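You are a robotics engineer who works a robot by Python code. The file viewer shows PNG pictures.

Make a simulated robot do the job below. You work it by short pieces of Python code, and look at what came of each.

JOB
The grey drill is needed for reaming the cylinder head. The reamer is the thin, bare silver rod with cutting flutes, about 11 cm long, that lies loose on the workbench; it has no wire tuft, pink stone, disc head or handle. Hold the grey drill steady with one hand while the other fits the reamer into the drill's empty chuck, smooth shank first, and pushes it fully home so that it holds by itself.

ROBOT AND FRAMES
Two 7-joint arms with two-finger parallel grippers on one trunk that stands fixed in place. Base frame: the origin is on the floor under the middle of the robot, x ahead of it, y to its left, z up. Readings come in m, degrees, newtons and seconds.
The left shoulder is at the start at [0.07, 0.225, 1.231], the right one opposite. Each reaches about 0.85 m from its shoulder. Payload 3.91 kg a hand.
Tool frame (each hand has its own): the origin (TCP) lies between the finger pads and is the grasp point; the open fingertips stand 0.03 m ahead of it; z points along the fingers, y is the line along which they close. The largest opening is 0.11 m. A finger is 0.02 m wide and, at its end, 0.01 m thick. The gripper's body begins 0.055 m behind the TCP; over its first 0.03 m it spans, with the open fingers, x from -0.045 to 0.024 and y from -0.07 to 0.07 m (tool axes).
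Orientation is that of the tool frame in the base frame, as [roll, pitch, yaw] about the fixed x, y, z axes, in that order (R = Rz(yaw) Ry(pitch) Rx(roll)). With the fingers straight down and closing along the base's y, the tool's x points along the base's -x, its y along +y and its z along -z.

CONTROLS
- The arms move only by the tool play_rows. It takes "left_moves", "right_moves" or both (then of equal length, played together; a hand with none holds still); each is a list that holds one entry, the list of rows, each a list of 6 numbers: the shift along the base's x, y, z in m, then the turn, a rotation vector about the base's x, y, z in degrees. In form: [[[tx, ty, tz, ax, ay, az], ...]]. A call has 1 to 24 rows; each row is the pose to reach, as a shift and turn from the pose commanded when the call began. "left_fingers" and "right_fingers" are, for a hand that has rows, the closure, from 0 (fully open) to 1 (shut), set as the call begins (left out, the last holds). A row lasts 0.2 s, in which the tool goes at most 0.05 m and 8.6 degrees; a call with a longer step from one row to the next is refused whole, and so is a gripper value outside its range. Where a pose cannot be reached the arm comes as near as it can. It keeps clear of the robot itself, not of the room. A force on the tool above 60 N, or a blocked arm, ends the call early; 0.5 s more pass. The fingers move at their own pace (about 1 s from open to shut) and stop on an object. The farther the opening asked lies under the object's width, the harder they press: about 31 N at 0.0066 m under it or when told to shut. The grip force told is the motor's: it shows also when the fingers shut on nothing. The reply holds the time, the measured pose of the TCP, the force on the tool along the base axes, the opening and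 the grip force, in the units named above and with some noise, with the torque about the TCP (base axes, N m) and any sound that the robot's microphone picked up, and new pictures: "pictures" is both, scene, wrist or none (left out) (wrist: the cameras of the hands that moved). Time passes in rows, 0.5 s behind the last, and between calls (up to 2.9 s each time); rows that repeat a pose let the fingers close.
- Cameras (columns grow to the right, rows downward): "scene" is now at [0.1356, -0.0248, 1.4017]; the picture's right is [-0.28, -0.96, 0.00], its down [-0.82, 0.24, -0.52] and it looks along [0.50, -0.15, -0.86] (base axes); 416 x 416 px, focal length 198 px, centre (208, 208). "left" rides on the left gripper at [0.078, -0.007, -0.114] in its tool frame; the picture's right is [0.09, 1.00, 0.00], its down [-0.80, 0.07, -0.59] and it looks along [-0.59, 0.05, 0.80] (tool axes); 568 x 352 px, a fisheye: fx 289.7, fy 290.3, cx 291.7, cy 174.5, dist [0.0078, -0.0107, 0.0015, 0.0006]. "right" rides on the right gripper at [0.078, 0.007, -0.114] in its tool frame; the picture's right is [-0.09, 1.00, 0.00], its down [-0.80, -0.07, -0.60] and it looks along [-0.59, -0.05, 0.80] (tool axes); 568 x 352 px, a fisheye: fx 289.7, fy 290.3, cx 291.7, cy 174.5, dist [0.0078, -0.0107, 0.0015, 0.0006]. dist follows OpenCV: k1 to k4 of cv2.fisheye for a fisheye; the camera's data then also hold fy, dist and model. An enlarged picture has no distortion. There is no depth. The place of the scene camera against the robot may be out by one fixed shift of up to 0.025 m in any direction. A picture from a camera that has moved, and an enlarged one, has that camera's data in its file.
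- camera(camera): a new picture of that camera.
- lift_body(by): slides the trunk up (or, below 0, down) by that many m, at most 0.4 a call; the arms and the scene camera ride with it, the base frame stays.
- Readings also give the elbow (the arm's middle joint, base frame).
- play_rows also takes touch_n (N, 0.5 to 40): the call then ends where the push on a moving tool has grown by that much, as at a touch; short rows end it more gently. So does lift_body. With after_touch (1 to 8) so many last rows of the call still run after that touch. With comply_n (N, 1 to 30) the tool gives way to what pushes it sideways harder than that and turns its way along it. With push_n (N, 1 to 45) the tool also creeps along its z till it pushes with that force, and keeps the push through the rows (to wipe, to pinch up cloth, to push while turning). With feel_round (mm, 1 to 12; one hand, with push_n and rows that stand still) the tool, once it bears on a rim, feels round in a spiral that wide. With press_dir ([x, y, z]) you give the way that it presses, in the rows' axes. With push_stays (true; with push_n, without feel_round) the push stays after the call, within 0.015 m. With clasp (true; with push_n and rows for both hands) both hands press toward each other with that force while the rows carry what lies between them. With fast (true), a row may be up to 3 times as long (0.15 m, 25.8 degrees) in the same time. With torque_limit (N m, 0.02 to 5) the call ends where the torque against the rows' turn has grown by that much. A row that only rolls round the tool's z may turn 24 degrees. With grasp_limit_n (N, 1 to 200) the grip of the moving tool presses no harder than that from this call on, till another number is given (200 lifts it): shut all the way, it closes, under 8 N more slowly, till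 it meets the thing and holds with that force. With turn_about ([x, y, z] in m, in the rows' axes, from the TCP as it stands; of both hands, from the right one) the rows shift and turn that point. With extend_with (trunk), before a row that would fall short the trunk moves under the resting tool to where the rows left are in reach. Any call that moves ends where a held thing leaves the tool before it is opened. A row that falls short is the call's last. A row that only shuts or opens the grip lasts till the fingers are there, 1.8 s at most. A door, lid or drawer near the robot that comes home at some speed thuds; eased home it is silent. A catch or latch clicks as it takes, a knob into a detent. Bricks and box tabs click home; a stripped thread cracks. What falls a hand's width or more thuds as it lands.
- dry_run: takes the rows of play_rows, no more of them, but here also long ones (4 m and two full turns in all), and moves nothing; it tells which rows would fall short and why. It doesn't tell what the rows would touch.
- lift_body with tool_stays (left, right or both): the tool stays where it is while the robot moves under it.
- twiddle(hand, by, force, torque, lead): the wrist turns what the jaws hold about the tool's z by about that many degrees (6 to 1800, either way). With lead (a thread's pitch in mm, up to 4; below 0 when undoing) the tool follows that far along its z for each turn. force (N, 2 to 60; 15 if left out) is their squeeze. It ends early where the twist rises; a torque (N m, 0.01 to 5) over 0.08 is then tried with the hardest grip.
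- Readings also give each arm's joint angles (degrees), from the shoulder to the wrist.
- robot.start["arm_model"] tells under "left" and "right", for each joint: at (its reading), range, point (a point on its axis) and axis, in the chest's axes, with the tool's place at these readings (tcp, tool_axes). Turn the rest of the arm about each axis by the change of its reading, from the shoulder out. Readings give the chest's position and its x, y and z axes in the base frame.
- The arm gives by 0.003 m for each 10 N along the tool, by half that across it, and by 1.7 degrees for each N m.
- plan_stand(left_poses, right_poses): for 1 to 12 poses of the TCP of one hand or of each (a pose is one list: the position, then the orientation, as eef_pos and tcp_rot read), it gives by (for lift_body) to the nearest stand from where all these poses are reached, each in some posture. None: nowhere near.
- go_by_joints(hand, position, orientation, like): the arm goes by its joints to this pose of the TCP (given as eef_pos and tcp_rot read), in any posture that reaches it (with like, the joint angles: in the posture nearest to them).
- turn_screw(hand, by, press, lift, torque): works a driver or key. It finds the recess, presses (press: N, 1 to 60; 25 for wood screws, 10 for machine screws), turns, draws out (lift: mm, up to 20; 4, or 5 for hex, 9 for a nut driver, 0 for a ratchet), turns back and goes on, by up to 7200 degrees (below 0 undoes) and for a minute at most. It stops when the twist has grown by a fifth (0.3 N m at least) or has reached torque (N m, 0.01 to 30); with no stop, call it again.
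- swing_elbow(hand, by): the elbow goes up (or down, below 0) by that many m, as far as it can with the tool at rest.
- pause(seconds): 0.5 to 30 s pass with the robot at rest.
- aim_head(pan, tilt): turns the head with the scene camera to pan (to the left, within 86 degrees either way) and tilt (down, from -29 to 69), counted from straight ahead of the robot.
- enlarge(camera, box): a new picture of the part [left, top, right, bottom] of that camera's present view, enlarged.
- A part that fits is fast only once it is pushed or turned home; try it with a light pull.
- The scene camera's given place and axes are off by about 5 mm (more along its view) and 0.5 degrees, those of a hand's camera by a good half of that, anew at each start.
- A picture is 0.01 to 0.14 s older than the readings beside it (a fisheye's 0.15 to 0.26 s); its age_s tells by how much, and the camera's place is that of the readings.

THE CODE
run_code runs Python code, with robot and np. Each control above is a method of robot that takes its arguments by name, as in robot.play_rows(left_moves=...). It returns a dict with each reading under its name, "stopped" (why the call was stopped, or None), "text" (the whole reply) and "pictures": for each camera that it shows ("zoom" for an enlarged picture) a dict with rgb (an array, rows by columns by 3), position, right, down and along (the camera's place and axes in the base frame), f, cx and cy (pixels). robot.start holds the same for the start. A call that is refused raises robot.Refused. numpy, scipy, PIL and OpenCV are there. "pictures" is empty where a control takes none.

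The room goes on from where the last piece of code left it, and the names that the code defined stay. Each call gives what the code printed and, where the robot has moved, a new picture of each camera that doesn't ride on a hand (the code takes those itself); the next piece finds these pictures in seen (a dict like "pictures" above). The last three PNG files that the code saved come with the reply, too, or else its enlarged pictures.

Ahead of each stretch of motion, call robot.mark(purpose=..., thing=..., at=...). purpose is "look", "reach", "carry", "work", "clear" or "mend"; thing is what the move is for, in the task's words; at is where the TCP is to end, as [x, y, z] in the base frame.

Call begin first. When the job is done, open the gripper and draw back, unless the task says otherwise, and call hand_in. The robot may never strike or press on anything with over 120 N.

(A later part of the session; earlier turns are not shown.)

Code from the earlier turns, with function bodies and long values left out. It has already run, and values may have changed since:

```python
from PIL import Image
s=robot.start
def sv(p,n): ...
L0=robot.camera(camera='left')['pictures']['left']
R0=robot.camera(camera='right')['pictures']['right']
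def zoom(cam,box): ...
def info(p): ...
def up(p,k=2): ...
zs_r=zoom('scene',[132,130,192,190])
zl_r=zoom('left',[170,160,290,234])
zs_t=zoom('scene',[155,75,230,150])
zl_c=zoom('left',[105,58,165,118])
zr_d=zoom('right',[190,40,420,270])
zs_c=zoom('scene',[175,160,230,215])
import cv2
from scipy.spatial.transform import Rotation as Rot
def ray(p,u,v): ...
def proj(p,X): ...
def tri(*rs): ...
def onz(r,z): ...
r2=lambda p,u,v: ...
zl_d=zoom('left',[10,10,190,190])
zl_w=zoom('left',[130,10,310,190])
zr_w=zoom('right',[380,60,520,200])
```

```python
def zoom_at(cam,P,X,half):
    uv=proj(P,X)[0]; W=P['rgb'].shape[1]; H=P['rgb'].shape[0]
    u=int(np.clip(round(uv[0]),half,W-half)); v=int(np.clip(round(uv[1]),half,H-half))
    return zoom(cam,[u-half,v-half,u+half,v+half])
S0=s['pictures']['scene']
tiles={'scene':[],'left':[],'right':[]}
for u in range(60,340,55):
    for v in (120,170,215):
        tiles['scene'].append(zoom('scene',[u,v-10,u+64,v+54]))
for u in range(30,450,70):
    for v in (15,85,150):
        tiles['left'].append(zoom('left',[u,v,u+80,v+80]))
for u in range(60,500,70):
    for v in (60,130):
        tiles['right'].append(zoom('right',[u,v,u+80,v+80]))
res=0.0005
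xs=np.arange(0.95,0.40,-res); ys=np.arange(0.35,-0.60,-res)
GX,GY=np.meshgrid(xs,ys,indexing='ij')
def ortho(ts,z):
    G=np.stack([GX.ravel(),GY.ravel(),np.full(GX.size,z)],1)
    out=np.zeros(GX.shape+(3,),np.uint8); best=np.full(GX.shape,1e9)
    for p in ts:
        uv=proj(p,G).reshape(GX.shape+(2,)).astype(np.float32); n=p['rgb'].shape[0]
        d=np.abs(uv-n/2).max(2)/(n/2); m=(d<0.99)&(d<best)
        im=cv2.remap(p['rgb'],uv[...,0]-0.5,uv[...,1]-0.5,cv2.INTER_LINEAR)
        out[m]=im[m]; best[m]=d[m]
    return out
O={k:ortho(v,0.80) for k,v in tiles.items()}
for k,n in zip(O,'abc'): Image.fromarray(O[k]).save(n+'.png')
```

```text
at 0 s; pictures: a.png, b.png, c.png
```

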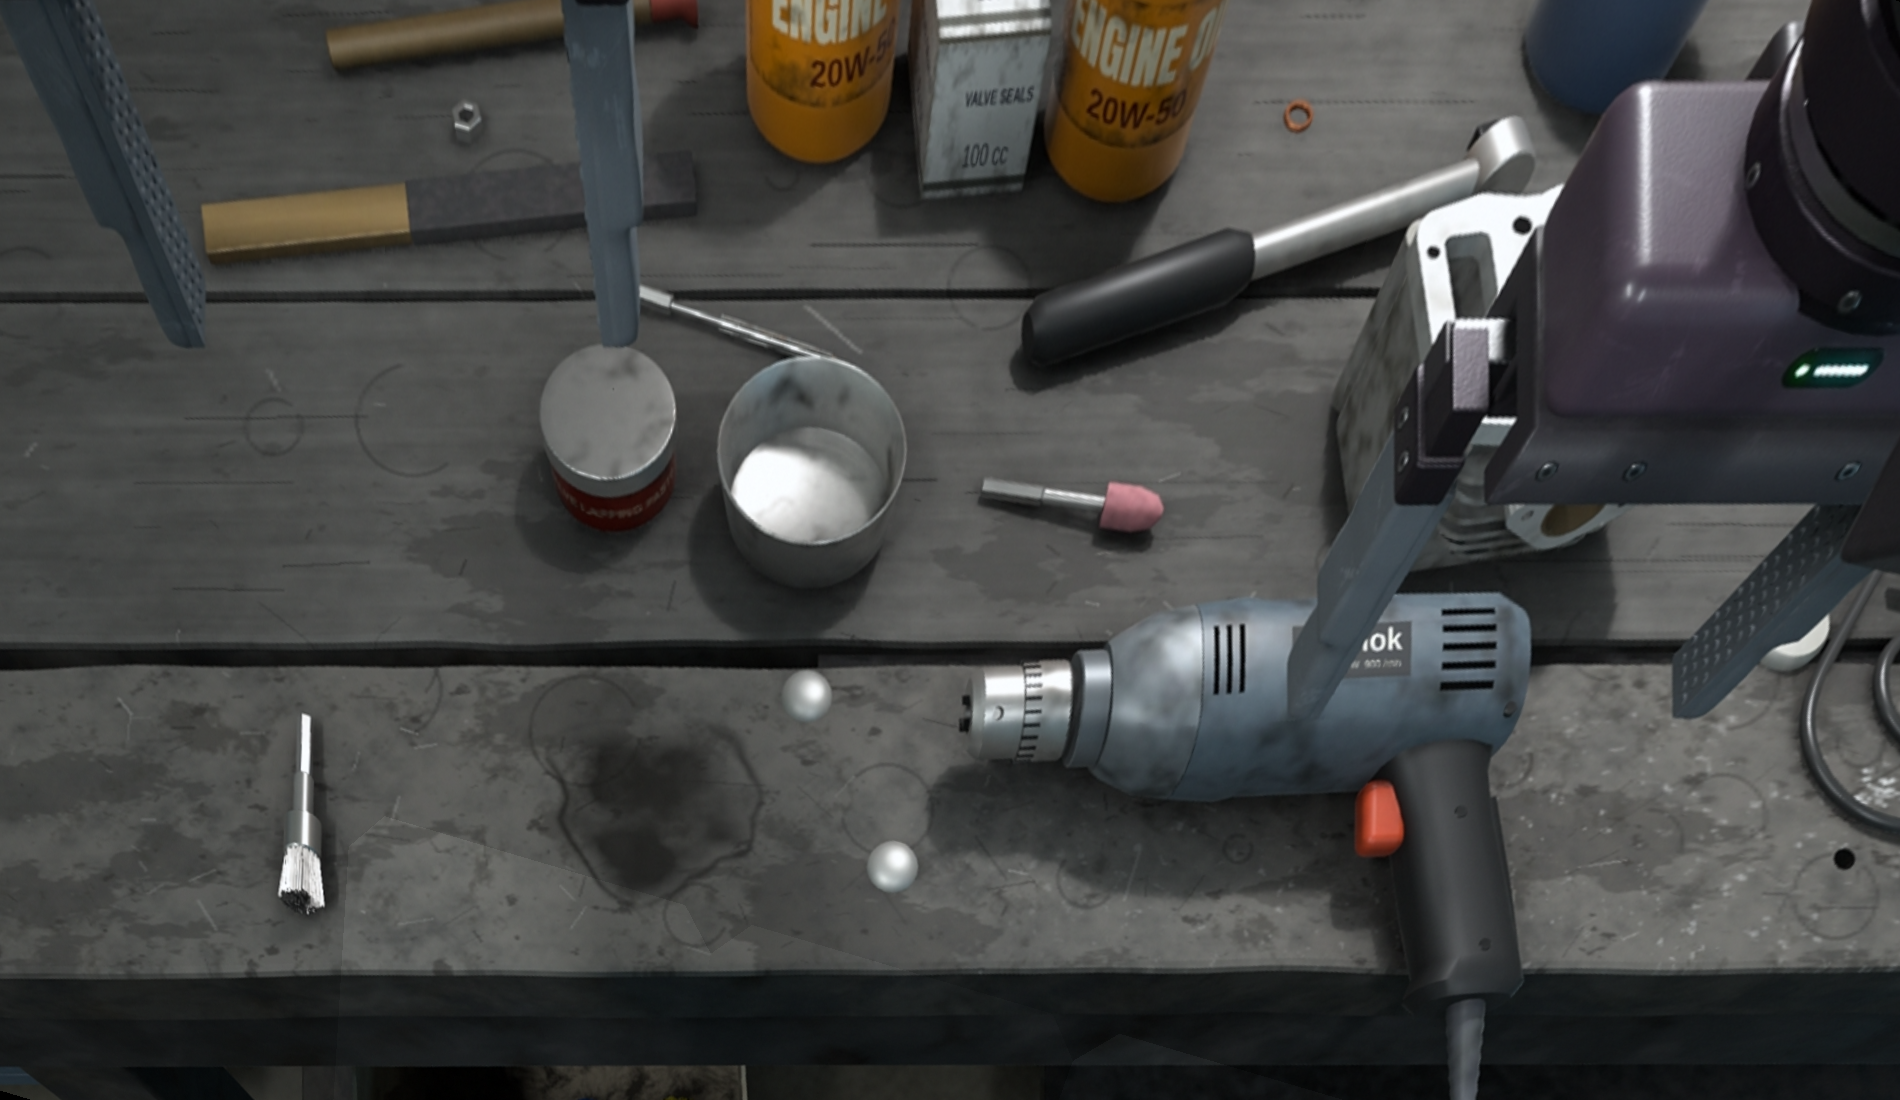

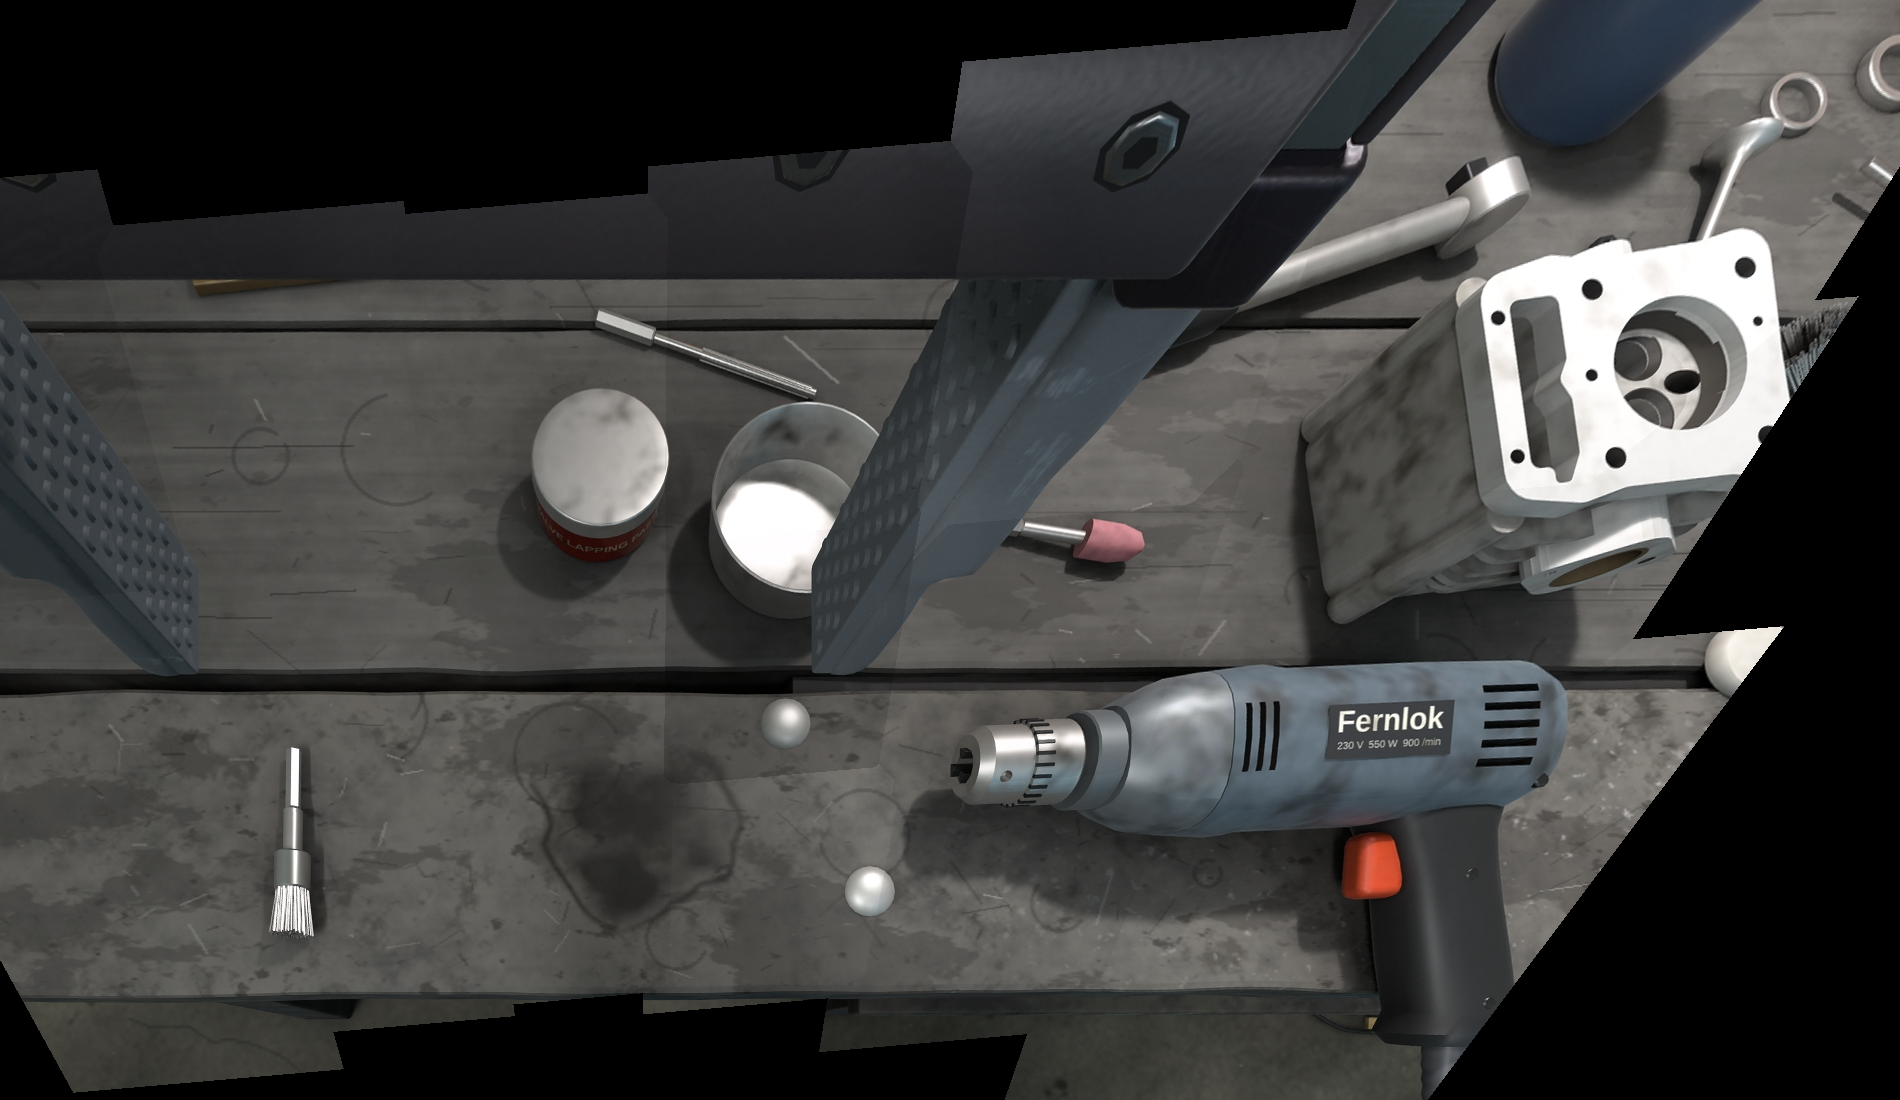

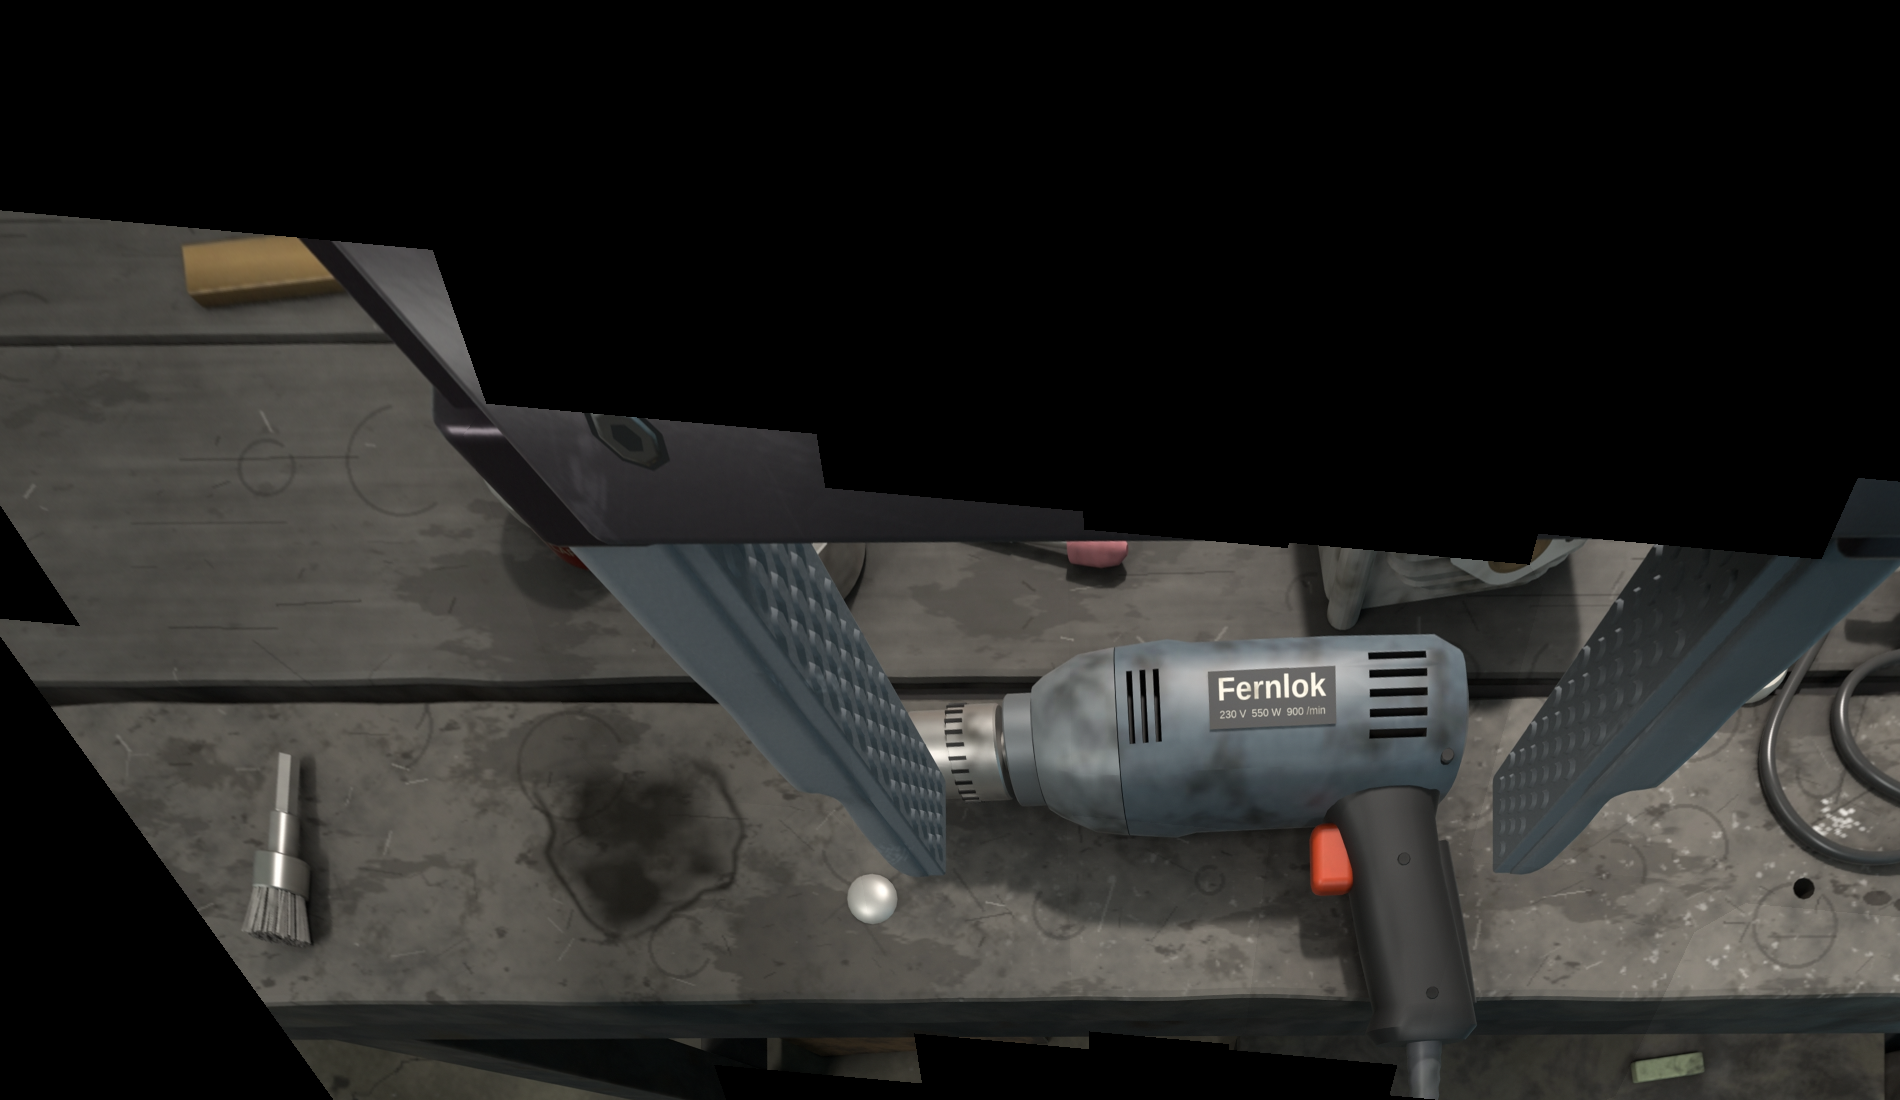

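```python
def hp(im):
    g=cv2.cvtColor(im,cv2.COLOR_RGB2GRAY).astype(np.float32)
    g=np.log(g+10)
    return cv2.GaussianBlur(g,(0,0),1.2)-cv2.GaussianBlur(g,(0,0),8)
def match(A,B,step=40,h=32,sr=55,th=0.65):
    a=hp(A);b=hp(B);out=[]
    for i in range(h+sr,a.shape[0]-h-sr,step):
        for j in range(h+sr,a.shape[1]-h-sr,step):
            if (A[i-h-8:i+h+8,j-h-8:j+h+8].sum(2)==0).any(): continue
            t=a[i-h:i+h+1,j-h:j+h+1]
            r=cv2.matchTemplate(b[i-h-sr:i+h+sr+1,j-h-sr:j+h+sr+1],t,cv2.TM_CCOEFF_NORMED)
            k=np.unravel_index(r.argmax(),r.shape); m=r[k]
            if m<th or min(k)<1 or max(k)>=2*sr: continue
            r_=r.copy(); r_[max(0,k[0]-5):k[0]+6,max(0,k[1]-5):k[1]+6]=-1
            if r_.max()>m-0.2: continue
            di=0.5*(r[k[0]-1,k[1]]-r[k[0]+1,k[1]])/(r[k[0]-1,k[1]]-2*m+r[k[0]+1,k[1]])
            dj=0.5*(r[k[0],k[1]-1]-r[k[0],k[1]+1])/(r[k[0],k[1]-1]-2*m+r[k[0],k[1]+1])
            out.append((i,j,i+k[0]-sr+di,j+k[1]-sr+dj,m))
    return np.array(out)
M={}
for a,b in (('left','right'),('left','scene'),('right','scene')):
    M[a,b]=match(O[a],O[b]); print(a,b,len(M[a,b]))
zl_f1=zoom('left',[150,105,230,185]); zl_f2=zoom('left',[365,120,445,200])
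Image.fromarray(np.hstack([zl_f1['rgb'],zl_f2['rgb']])).save('a.png')
zr_f1=zoom('right',[150,120,230,200]); zr_f2=zoom('right',[365,100,445,180])
Image.fromarray(np.hstack([zr_f1['rgb'],zr_f2['rgb']])).save('b.png')
zs_f=[zoom('scene',b) for b in ([70,135,120,185],[122,125,172,175],[220,135,270,185],[265,130,315,180])]
Image.fromarray(np.vstack([np.hstack([zs_f[0]['rgb'],zs_f[1]['rgb']]),np.hstack([zs_f[2]['rgb'],zs_f[3]['rgb']])])).resize((1664,1664),Image.BICUBIC).save('c.png')
```

```text
left right 134
left scene 178
right scene 165
at 0 s; pictures: a.png, b.png, c.png
```

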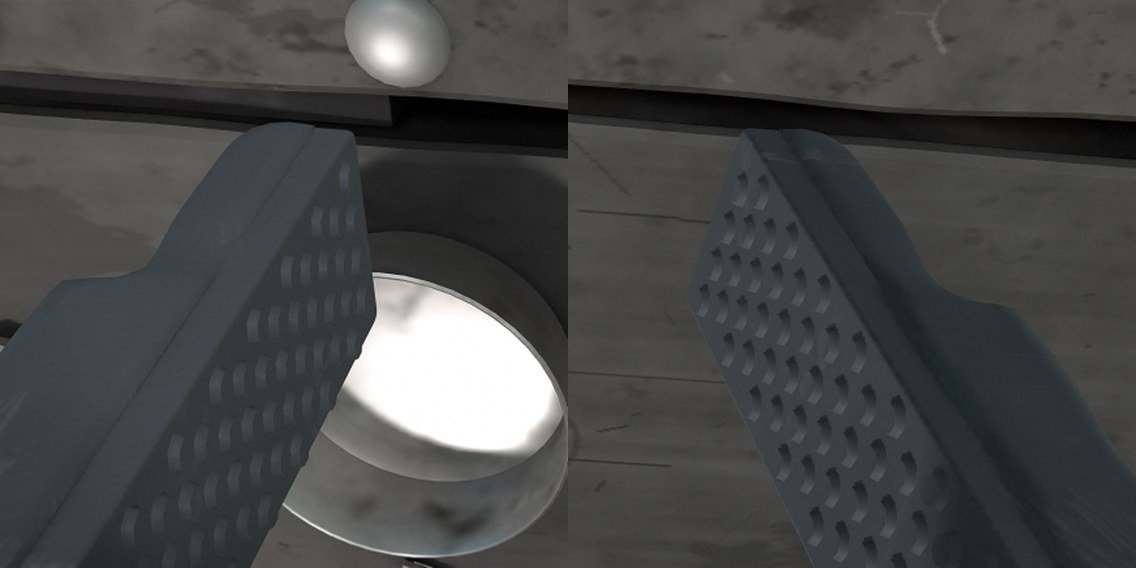

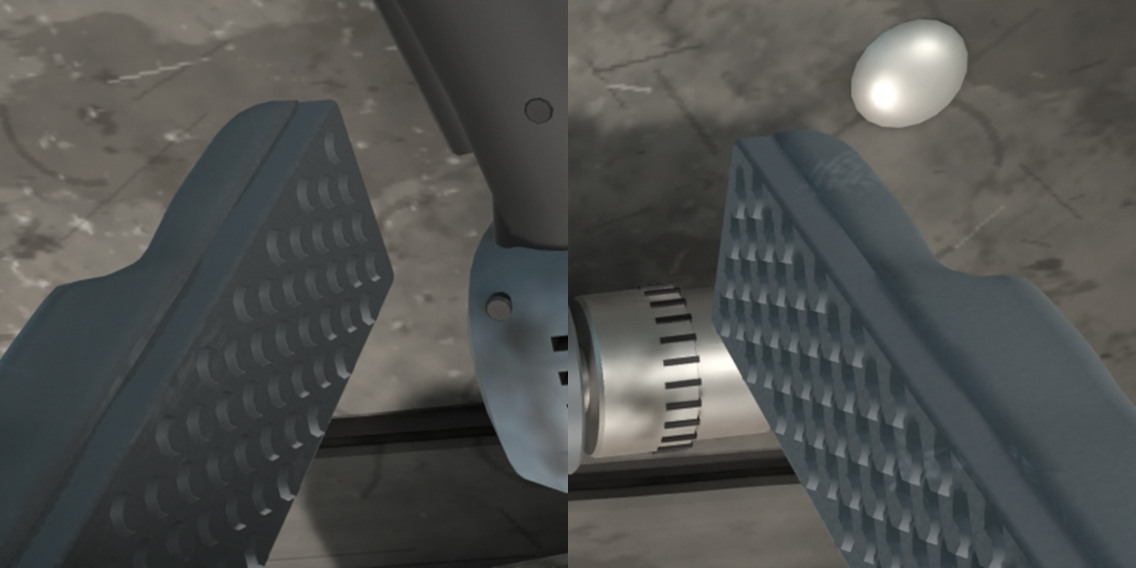

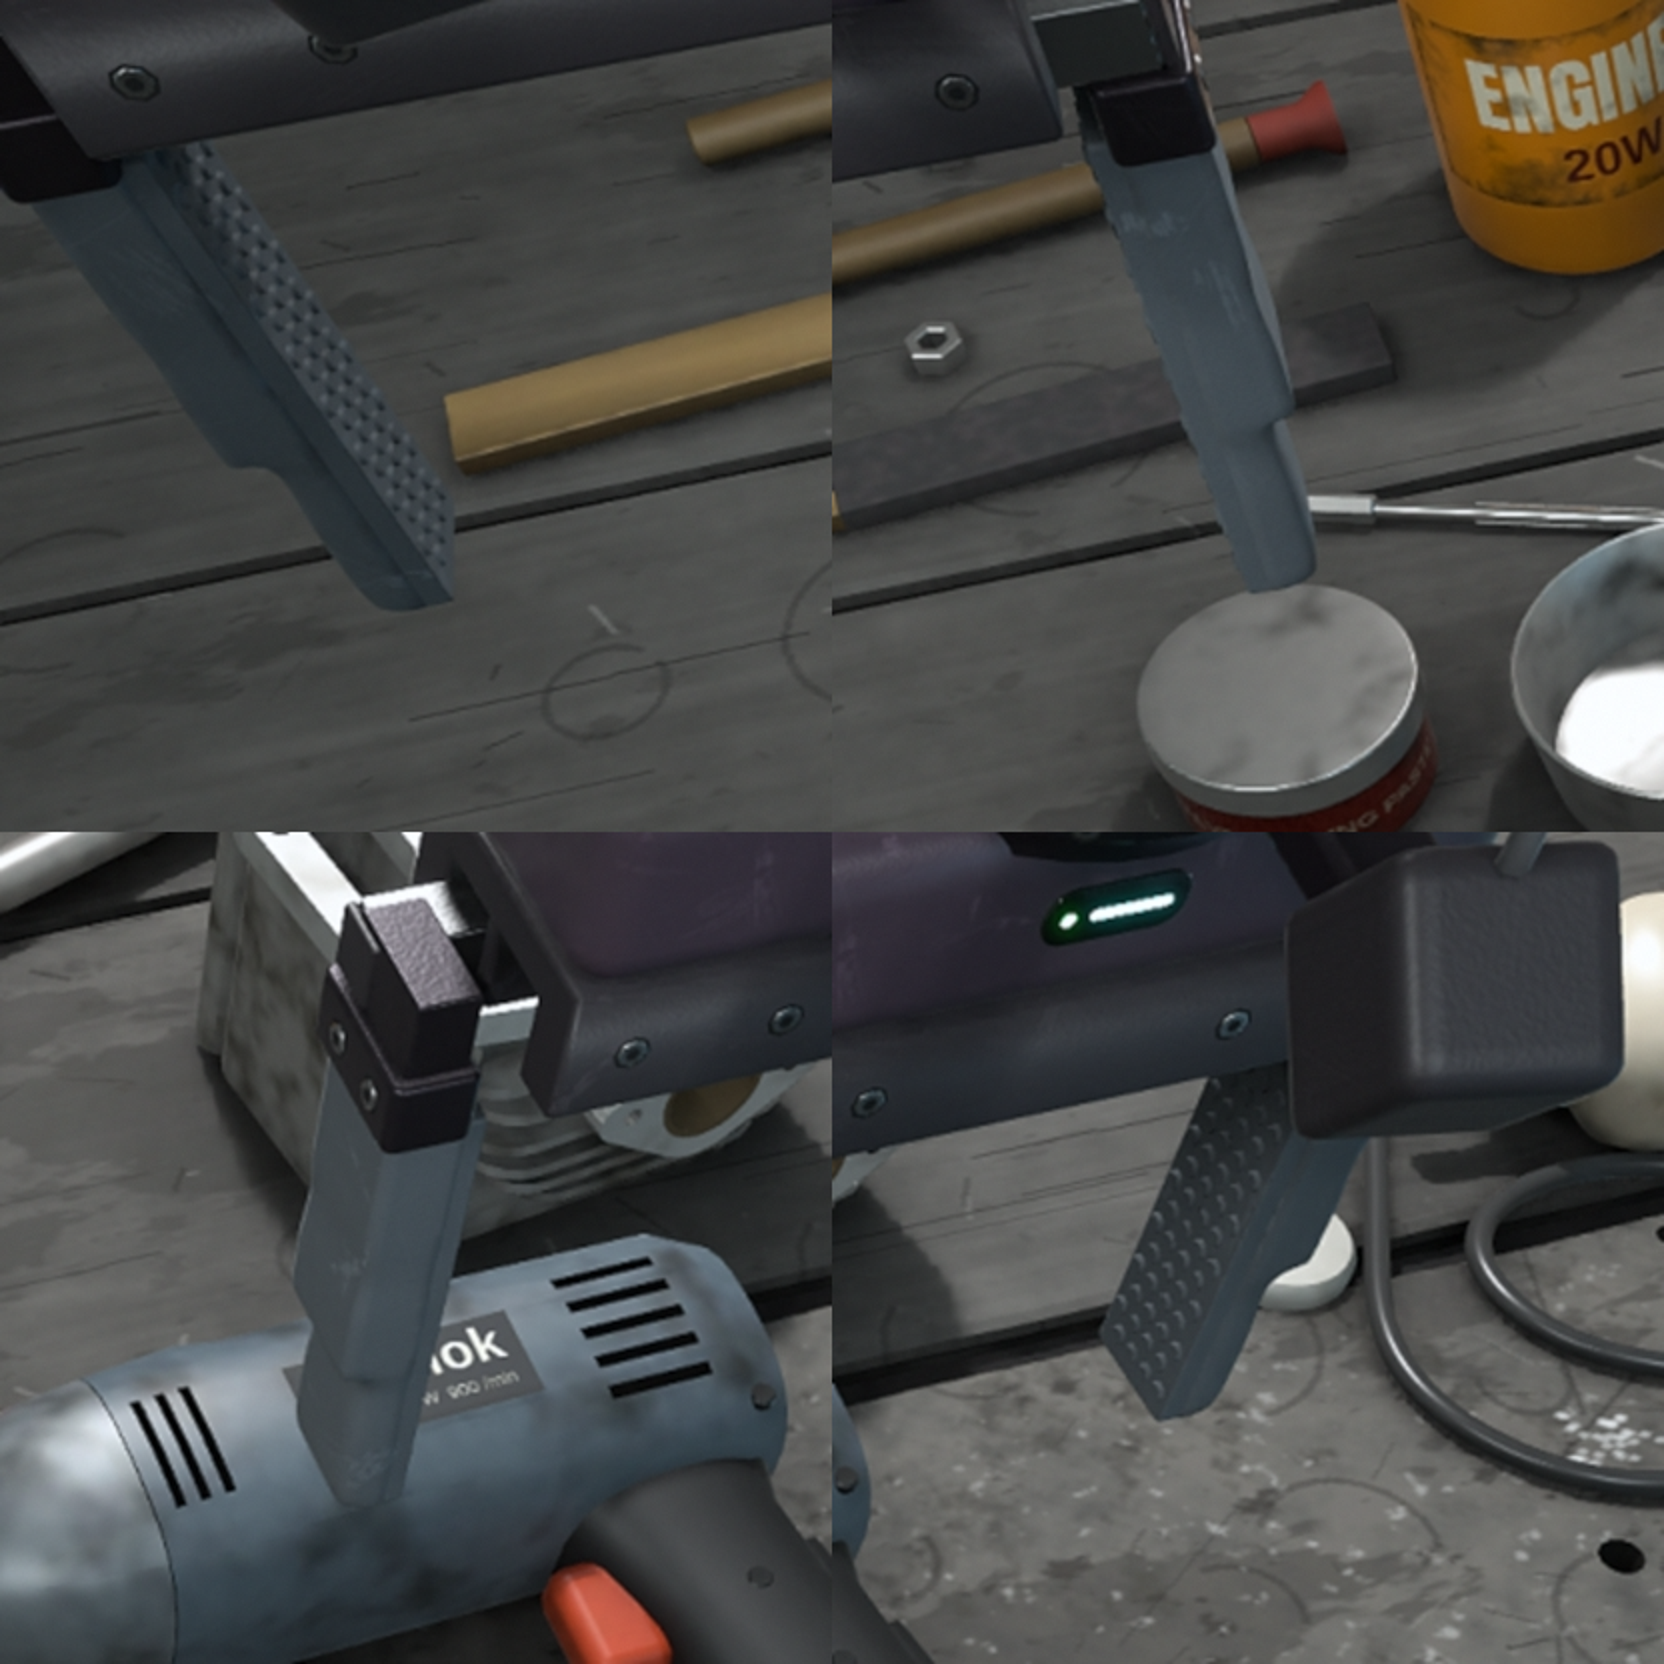

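```python
from scipy.optimize import least_squares
def pose(r,h): return np.array(r[h+'_eef_pos']),Rot.from_euler('xyz',r[h+'_tcp_rot'],degrees=True).as_matrix()
def camR(p):
    R=np.stack([p['right'],p['down'],p['along']],1); u,_,v=np.linalg.svd(R); return u@v
P0={'left':L0,'right':R0,'scene':S0}
T0={h:pose(s,h) for h in ('left','right')}
for h in T0: print(h,T0[h][1].T@(P0[h]['position']-T0[h][0]),'\n',T0[h][1].T@camR(P0[h]))
def dirs(c,ij,z=0.80):
    X=np.stack([xs[0]-ij[:,0]*res,ys[0]-ij[:,1]*res,np.full(len(ij),z)],1)-P0[c]['position']
    return X/np.linalg.norm(X,axis=1)[:,None]
MD={k:(dirs(k[0],m[:,:2]),dirs(k[1],m[:,2:4])) for k,m in M.items()}
# gripper features: (cam, ray dir, hand, kind, sx, sy)
GF=[('left',ray(zl_f1,355,131),'left','t',1,-1),('left',ray(zl_f1,377,315),'left','t',-1,-1),
('left',ray(zl_f2,178,129),'left','t',1,1),('left',ray(zl_f2,120,301),'left','t',-1,1),
('right',ray(zr_f1,335,100),'right','t',1,-1),('right',ray(zr_f1,395,277),'right','t',-1,-1),
('right',ray(zr_f2,168,140),'right','t',1,1),('right',ray(zr_f2,145,325),'right','t',-1,1),
('scene',r2(zs_f[0],454,600),'left','t',1,1),('scene',r2(zs_f[0],455,500),'left','t',-1,1),('scene',r2(zs_f[1],421,594),'left','t',1,-1),
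('scene',r2(zs_f[3],328,589),'right','t',1,-1),('scene',r2(zs_f[3],267,503),'right','t',-1,-1),
('left',r2(L0,283,451),'left','o',1,-1),('left',r2(L0,423,467),'left','i',1,-1),('left',r2(L0,791,485),'left','i',1,1),('left',r2(L0,911,483),'left','o',1,1),
('right',r2(R0,266,473),'right','o',1,-1),('right',r2(R0,391,473),'right','i',1,-1),('right',r2(R0,767,449),'right','i',1,1),('right',r2(R0,906,432),'right','o',1,1),
('scene',r2(zs_f[0],134,81),'left','o',1,1),('scene',r2(zs_f[1],125,91),'left','o',1,-1),
('scene',r2(zs_f[2],632,220),'right','o',1,1),('scene',r2(zs_f[2],786,187),'right','i',1,1),('scene',r2(zs_f[3],401,192),'right','i',1,-1)]
CI={'left':0,'right':6,'scene':12}
def resid(x,show=False):
    o={c:P0[c]['position']+x[i:i+3] for c,i in CI.items()}; R={c:Rot.from_rotvec(x[i+3:i+6]).as_matrix() for c,i in CI.items()}
    zb=x[18]; out=[]
    for (a,b),(da,db) in MD.items():
        A=da@R[a].T;B=db@R[b].T
        e=((o[a]+A*((zb-o[a][2])/A[:,2])[:,None])-(o[b]+B*((zb-o[b][2])/B[:,2])[:,None]))[:,:2]
        n=np.linalg.norm(e,axis=1)
        if show: print(a,b,np.median(n)*1000,(n<0.0005).sum())
        e=e/0.0003; e=e/np.sqrt(1+(n/0.0006)**2)[:,None] if rob else e/np.sqrt(1+(n/0.0006))[:,None]
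        out.append(e.ravel())
    g=x[19:]
    for c,(oo,d),h,k,sx,sy in GF:
        q={'t':[sx*g[0],sy*g[1],g[2]],'o':[g[3],sy*g[4],g[6]],'i':[g[3],sy*g[5],g[6]]}[k]
        X=T0[h][0]+T0[h][1]@q; d=R[c]@d
        e=(X-o[c])-d*((X-o[c])@d)
        if show: print(c,h,k,sx,sy,e*1000)
        out.append(e/(0.0005 if c=='scene' else 0.0003))
    for c,i in CI.items():
        out.append(x[i:i+3]/(0.02 if c=='scene' else 0.003)); out.append(x[i+3:i+6]/np.radians(0.5 if c=='scene' else 0.3))
    out.append((g[:3]-[0.01,0.055,0.03])/0.001)
    return np.concatenate(out)
x0=np.r_[np.zeros(18),0.8,0.01,0.055,0.03,0.024,0.045,0.025,-0.065]
rob=False; x1=least_squares(resid,x0,x_scale=0.001).x
rob=True; f=least_squares(resid,x1,x_scale=0.001); x1=f.x
resid(x1,True)
for c,i in CI.items(): print(c,x1[i:i+3]*1000,np.degrees(x1[i+3:i+6]))
print(x1[18:]); print(np.sqrt(np.diag(np.linalg.inv(f.jac.T@f.jac)))*1000)
```

```text
left [ 0.0793 -0.0079 -0.114 ] 
 [[ 0.0866 -0.8016 -0.5916]
 [ 0.9962  0.0696  0.0516]
 [-0.0002 -0.5938  0.8046]]
right [ 0.0778  0.0069 -0.1147] 
 [[-0.0859 -0.8004 -0.5933]
 [ 0.9963 -0.07   -0.0499]
 [-0.0016 -0.5954  0.8034]]
left right 0.1319997268352001 115
left scene 0.1296262528211042 168
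right scene 0.15511871392694282 153
left left t 1 -1 [ 0.2904 -0.1672  0.1974]
left left t -1 -1 [0.4778 0.0499 0.2825]
left left t 1 1 [-0.0885 -0.1415 -0.1076]
left left t -1 1 [-0.2008 -0.0139 -0.1333]
right right t 1 -1 [-0.0052 -0.0502  0.0191]
right right t -1 -1 [ 0.1271 -0.0806  0.112 ]
right right t 1 1 [-0.179  -0.0994 -0.1202]
right right t -1 1 [-0.3892 -0.1178 -0.2807]
scene left t 1 1 [-0.1406  0.2654 -0.0317]
scene left t -1 1 [0.0233 0.4196 0.2171]
scene left t 1 -1 [0.1443 0.4029 0.2045]
scene right t 1 -1 [-0.1315  0.2018 -0.2561]
scene right t -1 -1 [-0.0837 -0.0267 -0.0476]
left left o 1 -1 [ 0.0418 -0.154   0.1624]
left left i 1 -1 [ 0.0538 -0.0807  0.0885]
left left i 1 1 [-0.0224 -0.0175 -0.0377]
left left o 1 1 [-0.033  -0.0281 -0.0689]
right right o 1 -1 [0.2585 0.1985 0.0757]
right right i 1 -1 [0.0952 0.1045 0.039 ]
right right i 1 1 [-0.0033  0.0629  0.0199]
right right o 1 1 [-0.0673  0.0822 -0.0096]
scene left o 1 1 [-0.1264  0.0825 -0.1347]
scene left o 1 -1 [0.0286 0.0313 0.0479]
scene right o 1 1 [-0.3348 -0.0721 -0.2773]
scene right i 1 1 [-0.2888 -0.0702 -0.2285]
scene right i 1 -1 [-0.1732 -0.0124 -0.1565]
left [-1.9095 -0.562   0.303 ] [-0.0135  0.1216 -0.3871]
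right [-1.2687 -0.9396 -0.0166] [ 0.2133  0.0339 -0.4222]
scene [-12.3798   8.4383 -14.5127] [ 0.1617 -0.405  -0.2535]
[ 0.7995  0.0098  0.056   0.03    0.0236  0.046   0.0252 -0.0644]
[0.3598 0.1373 1.0092 0.3536 0.6049 0.6474 0.3359 0.1382 1.0057 0.2828
 0.4071 0.6424 0.4063 0.3982 1.0047 0.3882 0.487  0.7166 1.0443 0.1137
 0.2261 0.909  0.4266 0.2241 0.184  1.0261]
at 0 s; pictures: none, as the robot has not moved
```

```python
CORR={}
for c,i in CI.items():
    Rc=camR(P0[c]); CORR[c]=(Rc.T@x1[i:i+3],Rc.T@x1[i+3:i+6])
def fix(p,c):
    q=dict(p); Rc=camR(p); dp,dr=CORR[c]
    q['position']=p['position']+Rc@dp; R=Rc@Rot.from_rotvec(dr).as_matrix()
    q['right'],q['down'],q['along']=R[:,0],R[:,1],R[:,2]; return q
ZB=x1[18]
Zr=fix(zl_r,'left'); Zs=fix(zs_r,'scene')
print('hex step',tri(r2(Zr,765,612),r2(Zs,314,354)))
print('flute start',tri(r2(Zr,647,573),r2(Zs,398,358)))
for n,uv in dict(hexend=(898,652),hexstep=(764,611),flute=(647,573),tip=(359,484)).items(): print(n,onz(r2(Zr,*uv),ZB+0.0035))
def oray(c,j,i):
    X=np.array([xs[0]-i*res,ys[0]-j*res,0.8]); d=X-P0[c]['position']; d/=np.linalg.norm(d); k=CI[c]
    return P0[c]['position']+x1[k:k+3],Rot.from_rotvec(x1[k+3:k+6]).apply(d)
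print('label NE',tri(oray('scene',1410,621),oray('left',1455,700),oray('right',1335,666)))
print('label SE',tri(oray('scene',1410,674),oray('left',1450,754),oray('right',1335,725)))
print('label NW',tri(oray('scene',1293,626),oray('left',1331,705),oray('right',1208,672)))
print('label SW',tri(oray('left',1326,760),oray('right',1210,731)))
print('screw',tri(oray('scene',1461,812),oray('left',1472,873),oray('right',1404,859)))
print('screw',tri(oray('scene',1484,944),oray('left',1489,1002),oray('right',1432,993)))
print('vent',tri(oray('scene',1216,627),oray('left',1249,703),oray('right',1129,671)))
print('vent',tri(oray('scene',1217,694),oray('left',1245,771),oray('right',1132,743)))
print('keyhole',tri(r2(fix(zl_c,'left'),684,615),r2(fix(zs_c,'scene'),456,355)))
print('tin top',tri(oray('scene',608,411),oray('left',600,456)))
print('bowl rim c',tri(oray('scene',812,450),oray('left',808,496)))
print('bowl rim far',tri(oray('scene',812,356),oray('left',808,402)))
print('head hole',tri(oray('scene',1434,252),oray('left',1498,317)))
print('head near corner',onz(oray('left',1500,515),0.89),onz(oray('left',1340,622),0.8))
print('file corner',onz(oray('scene',697,215),0.8),onz(oray('scene',415,245),0.8),'can',onz(oray('scene',820,160),0.8),'box',onz(oray('scene',920,198),0.8),'ratchet',onz(oray('scene',1022,335),0.81))
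zs_c2=zoom('scene',[195,165,230,200]); up(zs_c2,3).save('a.png')
zl_c2=zoom('left',[128,74,160,106]); up(zl_c2,2).save('b.png')
```

```text
hex step (array([0.7757, 0.0208, 0.803 ]), [np.float64(0.2), np.float64(0.2)])
flute start (array([ 0.7662, -0.003 ,  0.8036]), [np.float64(0.1), np.float64(0.1)])
hexend [0.7847 0.0487 0.803 ]
hexstep [0.7753 0.0207 0.803 ]
flute [ 0.7667 -0.0031  0.803 ]
tip [ 0.7475 -0.0595  0.803 ]
label NE (array([ 0.5648, -0.3052,  0.865 ]), [np.float64(0.5), np.float64(0.2), np.float64(0.3)])
label SE (array([ 0.543 , -0.3058,  0.8626]), [np.float64(0.5), np.float64(0.2), np.float64(0.6)])
label NW (array([ 0.5631, -0.2537,  0.8648]), [np.float64(0.1), np.float64(0.1), np.float64(0.1)])
label SW (array([ 0.5412, -0.2545,  0.8617]), [np.float64(0.2), np.float64(0.2)])
screw (array([ 0.4981, -0.3406,  0.8404]), [np.float64(0.1), np.float64(0.2), np.float64(0.2)])
screw (array([ 0.4405, -0.3541,  0.8351]), [np.float64(0.2), np.float64(0.2), np.float64(0.3)])
vent (array([ 0.5651, -0.2212,  0.8626]), [np.float64(0.2), np.float64(0.1), np.float64(0.2)])
vent (array([ 0.5376, -0.2222,  0.8598]), [np.float64(0.3), np.float64(0.1), np.float64(0.2)])
keyhole (array([ 0.542 , -0.1294,  0.8441]), [np.float64(0.2), np.float64(0.2)])
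tin top (array([0.6971, 0.049 , 0.8285]), [np.float64(0.1), np.float64(0.1)])
bowl rim c (array([ 0.676 , -0.0464,  0.8308]), [np.float64(0.2), np.float64(0.2)])
bowl rim far (array([ 0.7183, -0.0464,  0.8322]), [np.float64(0.0), np.float64(0.0)])
head hole (array([ 0.7131, -0.3096,  0.8771]), [np.float64(0.1), np.float64(0.1)])
head near corner [ 0.6248 -0.2947  0.89  ] [ 0.6336 -0.3221  0.8   ]
file corner [0.8232 0.0081 0.8   ] [0.8094 0.147  0.8   ] can [ 0.8501 -0.0525  0.8   ] box [ 0.8308 -0.1016  0.8   ] ratchet [ 0.7516 -0.1491  0.81  ]
at 0 s; pictures: a.png, b.png
```

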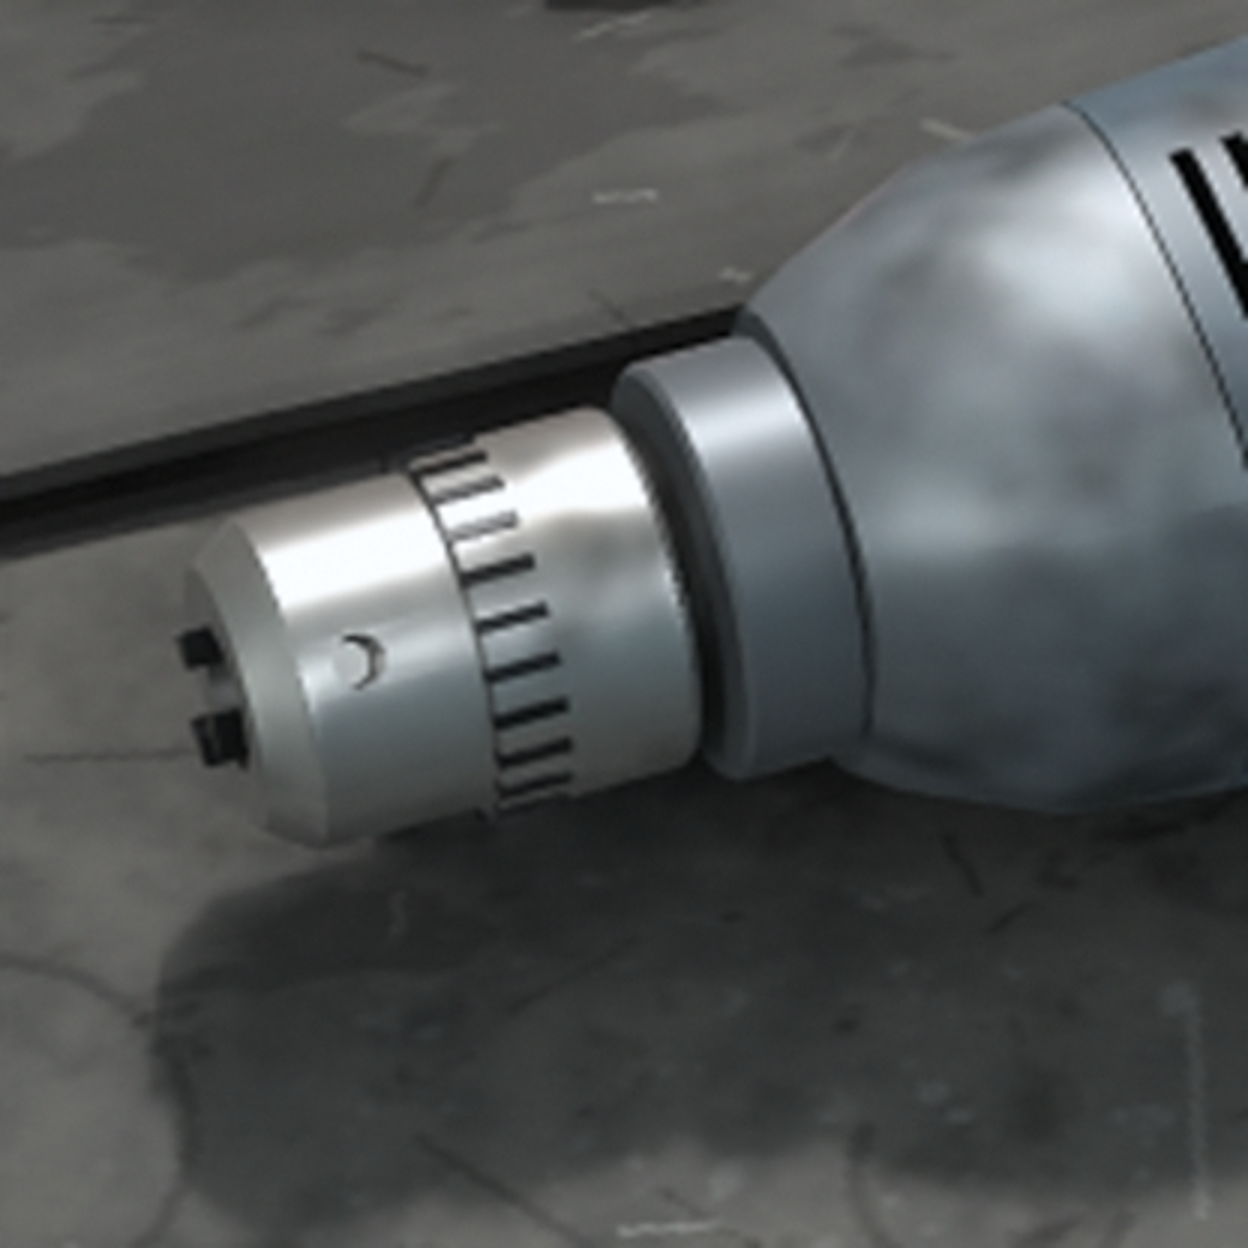

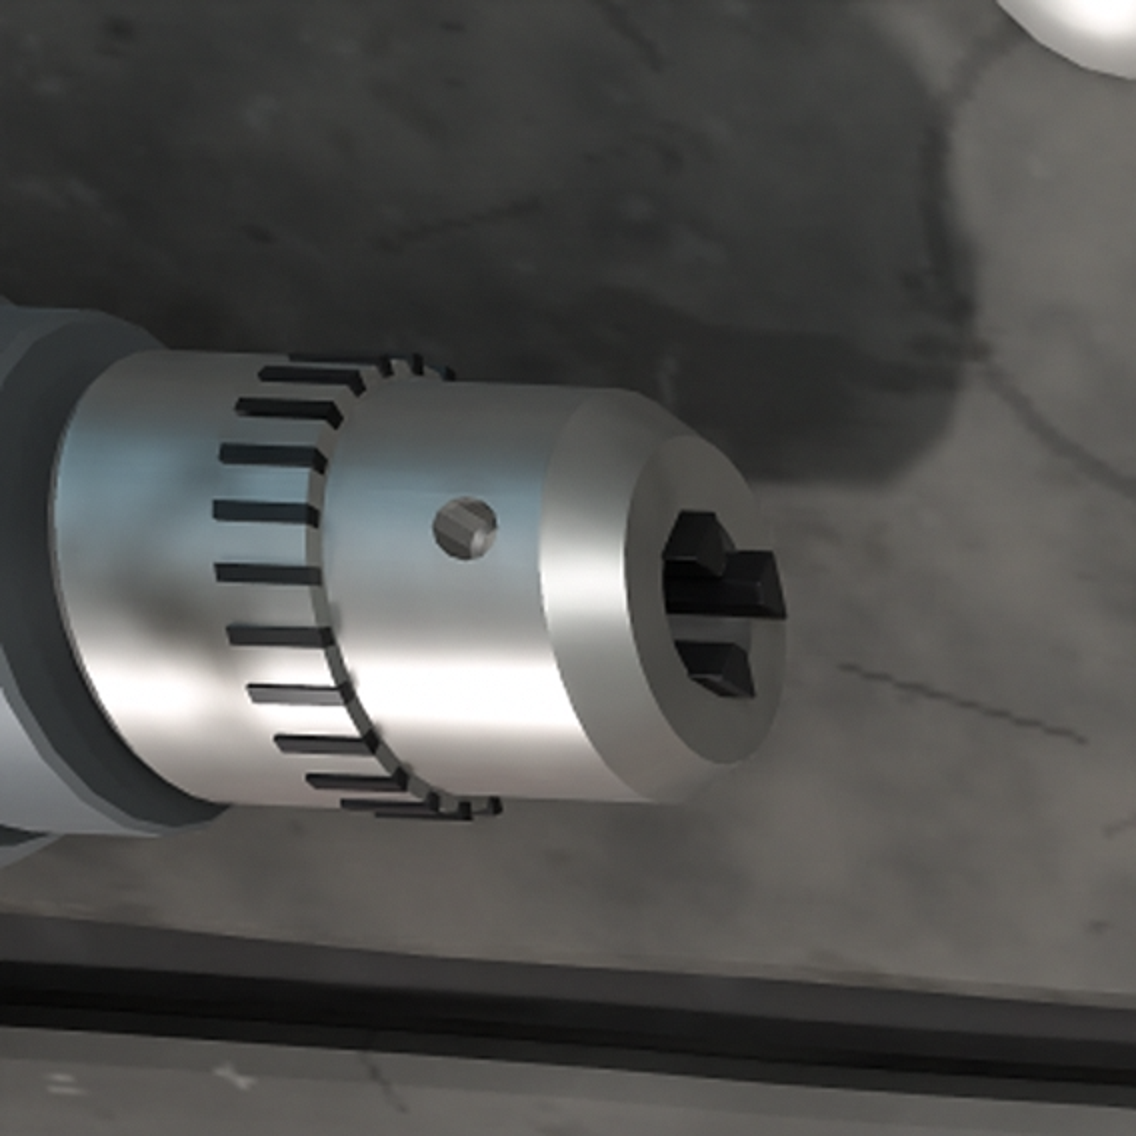

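```python
def axis_of(x): 
    a=np.array([np.sin(x[3])*np.cos(x[4]),np.cos(x[3])*np.cos(x[4]),np.sin(x[4])]); return a
def basis(a):
    e1=np.cross(a,[0,0,1]); e1/=np.linalg.norm(e1); e2=np.cross(e1,a); return e1,e2   # e1 ~ +x, e2 ~ up
TH=np.linspace(0,2*np.pi,720)
def circ(C,a,s_,r,th=TH):
    e1,e2=basis(a); return C+a*s_+r*(np.outer(np.cos(th),e1)+np.outer(np.sin(th),e2))
def dcirc(r_,pts):
    o,d=r_; v=pts-o; v=v-np.outer(v@d,d); n=np.linalg.norm(v,axis=1); k=n.argmin(); t=v[(k+1)%len(v)]-v[k-1]; t/=np.linalg.norm(t)
    return np.cross(v[k],t)@d
def dline(r_,C,a):
    o,d=r_; n=np.cross(a,d); n/=np.linalg.norm(n); return abs((C-o)@n)
A=fix(zl_c2,'left'); B=fix(zs_c2,'scene'); Cc=fix(zr_f2,'right')
OBS=[]
def add(p,k,kind,pts): 
    for u,v in pts: OBS.append((kind,ray(p,u/k,v/k)))
add(A,2,'c0',[(685,435),(645,470),(626,560),(640,660),(680,735),(728,764),(770,730),(787,640)])
add(A,2,'c1',[(570,412),(541,500),(543,600),(575,710),(625,780)])
add(A,2,'s1',[(460,381),(600,388),(510,797),(640,800)]); add(A,2,'s2',[(170,350),(280,353),(225,803),(330,806)])
add(A,2,'c2',[(100,378),(57,480),(70,620),(120,730),(175,785)])
add(B,3,'c1',[(240,525),(280,590),(305,690),(324,790)]); add(B,3,'c0',[(195,572),(225,640),(248,730),(258,800)])
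add(B,3,'s1',[(260,506),(390,473),(345,843),(470,813)]); add(B,3,'s2',[(490,432),(570,409),(590,792),(680,768)]); add(B,3,'c2',[(630,455),(675,580),(698,700)])
add(Cc,1,'s2',[(32,292),(67,288),(42,458),(82,453)])
def cres(x):
    C=x[:3];a=axis_of(x); r0,r1,r2_,s1,s2=x[5:]
    cs={'c0':circ(C,a,0,r0),'c1':circ(C,a,s1,r1),'c2':circ(C,a,s2,r2_)}
    return np.array([dcirc(r_,cs[k]) if k[0]=='c' else dline(r_,C,a)-(r1 if k=='s1' else r2_) for k,r_ in OBS])*1000
f=least_squares(cres,[0.553,-0.117,0.83,0,0,0.014,0.018,0.0195,-0.005,-0.045],x_scale=0.001,loss='soft_l1',f_scale=0.2)
CH=f.x; print(CH,np.degrees(CH[3:5]),np.round(f.fun,2))
C0=CH[:3];a0=axis_of(CH);e1,e2=basis(a0)
def onplane(r_,C,n): o,d=r_; return o+d*((C-o)@n)/(d@n)
for ss in (0.002,0.003,0.004):
  print(ss)
  for uv in [(713,513),(733,548),(722,575),(697,555),(772,552),(786,618),(760,608),(754,575),(745,650),(753,696),(722,677),(730,645)]:
    X=onplane(r2(A,*uv),C0+a0*ss,a0)-C0; print(uv,round(np.hypot(X@e1,X@e2)*1000,1),round(np.degrees(np.arctan2(X@e2,X@e1))),end=' | ')
  print()
# rectified views of the face
def rect(p,C,u,v,half,n=600):
    t=np.linspace(-half,half,n); U,V=np.meshgrid(t,-t); X=C+U.reshape(-1,1)*u+V.reshape(-1,1)*v
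    uv=proj(p,X).reshape(n,n,2).astype(np.float32)-0.5
    return cv2.remap(p['rgb'],uv[...,0],uv[...,1],cv2.INTER_CUBIC)
def gam(im,g=0.5): return (255*(im/255.)**g).astype(np.uint8)
Image.fromarray(gam(np.hstack([rect(A,C0+a0*ss,e1,e2,0.015) for ss in (0,0.003)]))).save('a.png')
Image.fromarray(gam(zl_c2['rgb'][230:380,290:420])).resize((1040,1200),Image.BICUBIC).save('b.png')
```

```text
[ 0.5512 -0.1173  0.8313 -0.0382  0.005   0.0134  0.0171  0.0186 -0.0053
 -0.0434] [-2.1899  0.2856] [-0.08  0.05 -0.05 -0.16 -0.04 -0.07  0.17  0.29 -0.11  0.09  0.16  0.23
  0.33 -0.03 -0.11 -0.03 -0.23 -0.13  0.01 -0.11 -0.22  0.26  0.1   0.15
  0.11  0.12 -0.06 -0.64 -0.05 -0.06 -0.09  0.15  0.38  0.42  0.36  0.23
 -0.04  0.36  0.06  0.24 -0.07 -0.   -0.13 -0.16 -0.43  0.2   0.17  0.2
  0.06]
0.002
(713, 513) 7.5 -176 | (733, 548) 4.5 -152 | (722, 575) 2.8 162 | (697, 555) 6.6 143 | (772, 552) 8.5 -101 | (786, 618) 8.7 -63 | (760, 608) 4.2 -65 | (754, 575) 4.4 -102 | (745, 650) 4.0 8 | (753, 696) 7.8 10 | (722, 677) 7.2 50 | (730, 645) 3.9 45 | 
0.003
(713, 513) 8.2 170 | (733, 548) 4.6 -177 | (722, 575) 4.3 140 | (697, 555) 8.3 136 | (772, 552) 6.9 -110 | (786, 618) 6.6 -61 | (760, 608) 2.2 -61 | (754, 575) 2.9 -123 | (745, 650) 4.1 37 | (753, 696) 7.7 25 | (722, 677) 8.3 62 | (730, 645) 5.1 66 | 
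0.004
(713, 513) 9.3 159 | (733, 548) 5.5 163 | (722, 575) 6.1 130 | (697, 555) 10.1 131 | (772, 552) 5.4 -123 | (786, 618) 4.7 -56 | (760, 608) 0.4 -3 | (754, 575) 2.3 -167 | (745, 650) 5.0 59 | (753, 696) 8.1 39 | (722, 677) 9.7 71 | (730, 645) 6.6 78 |
at 0 s; pictures: a.png, b.png
```

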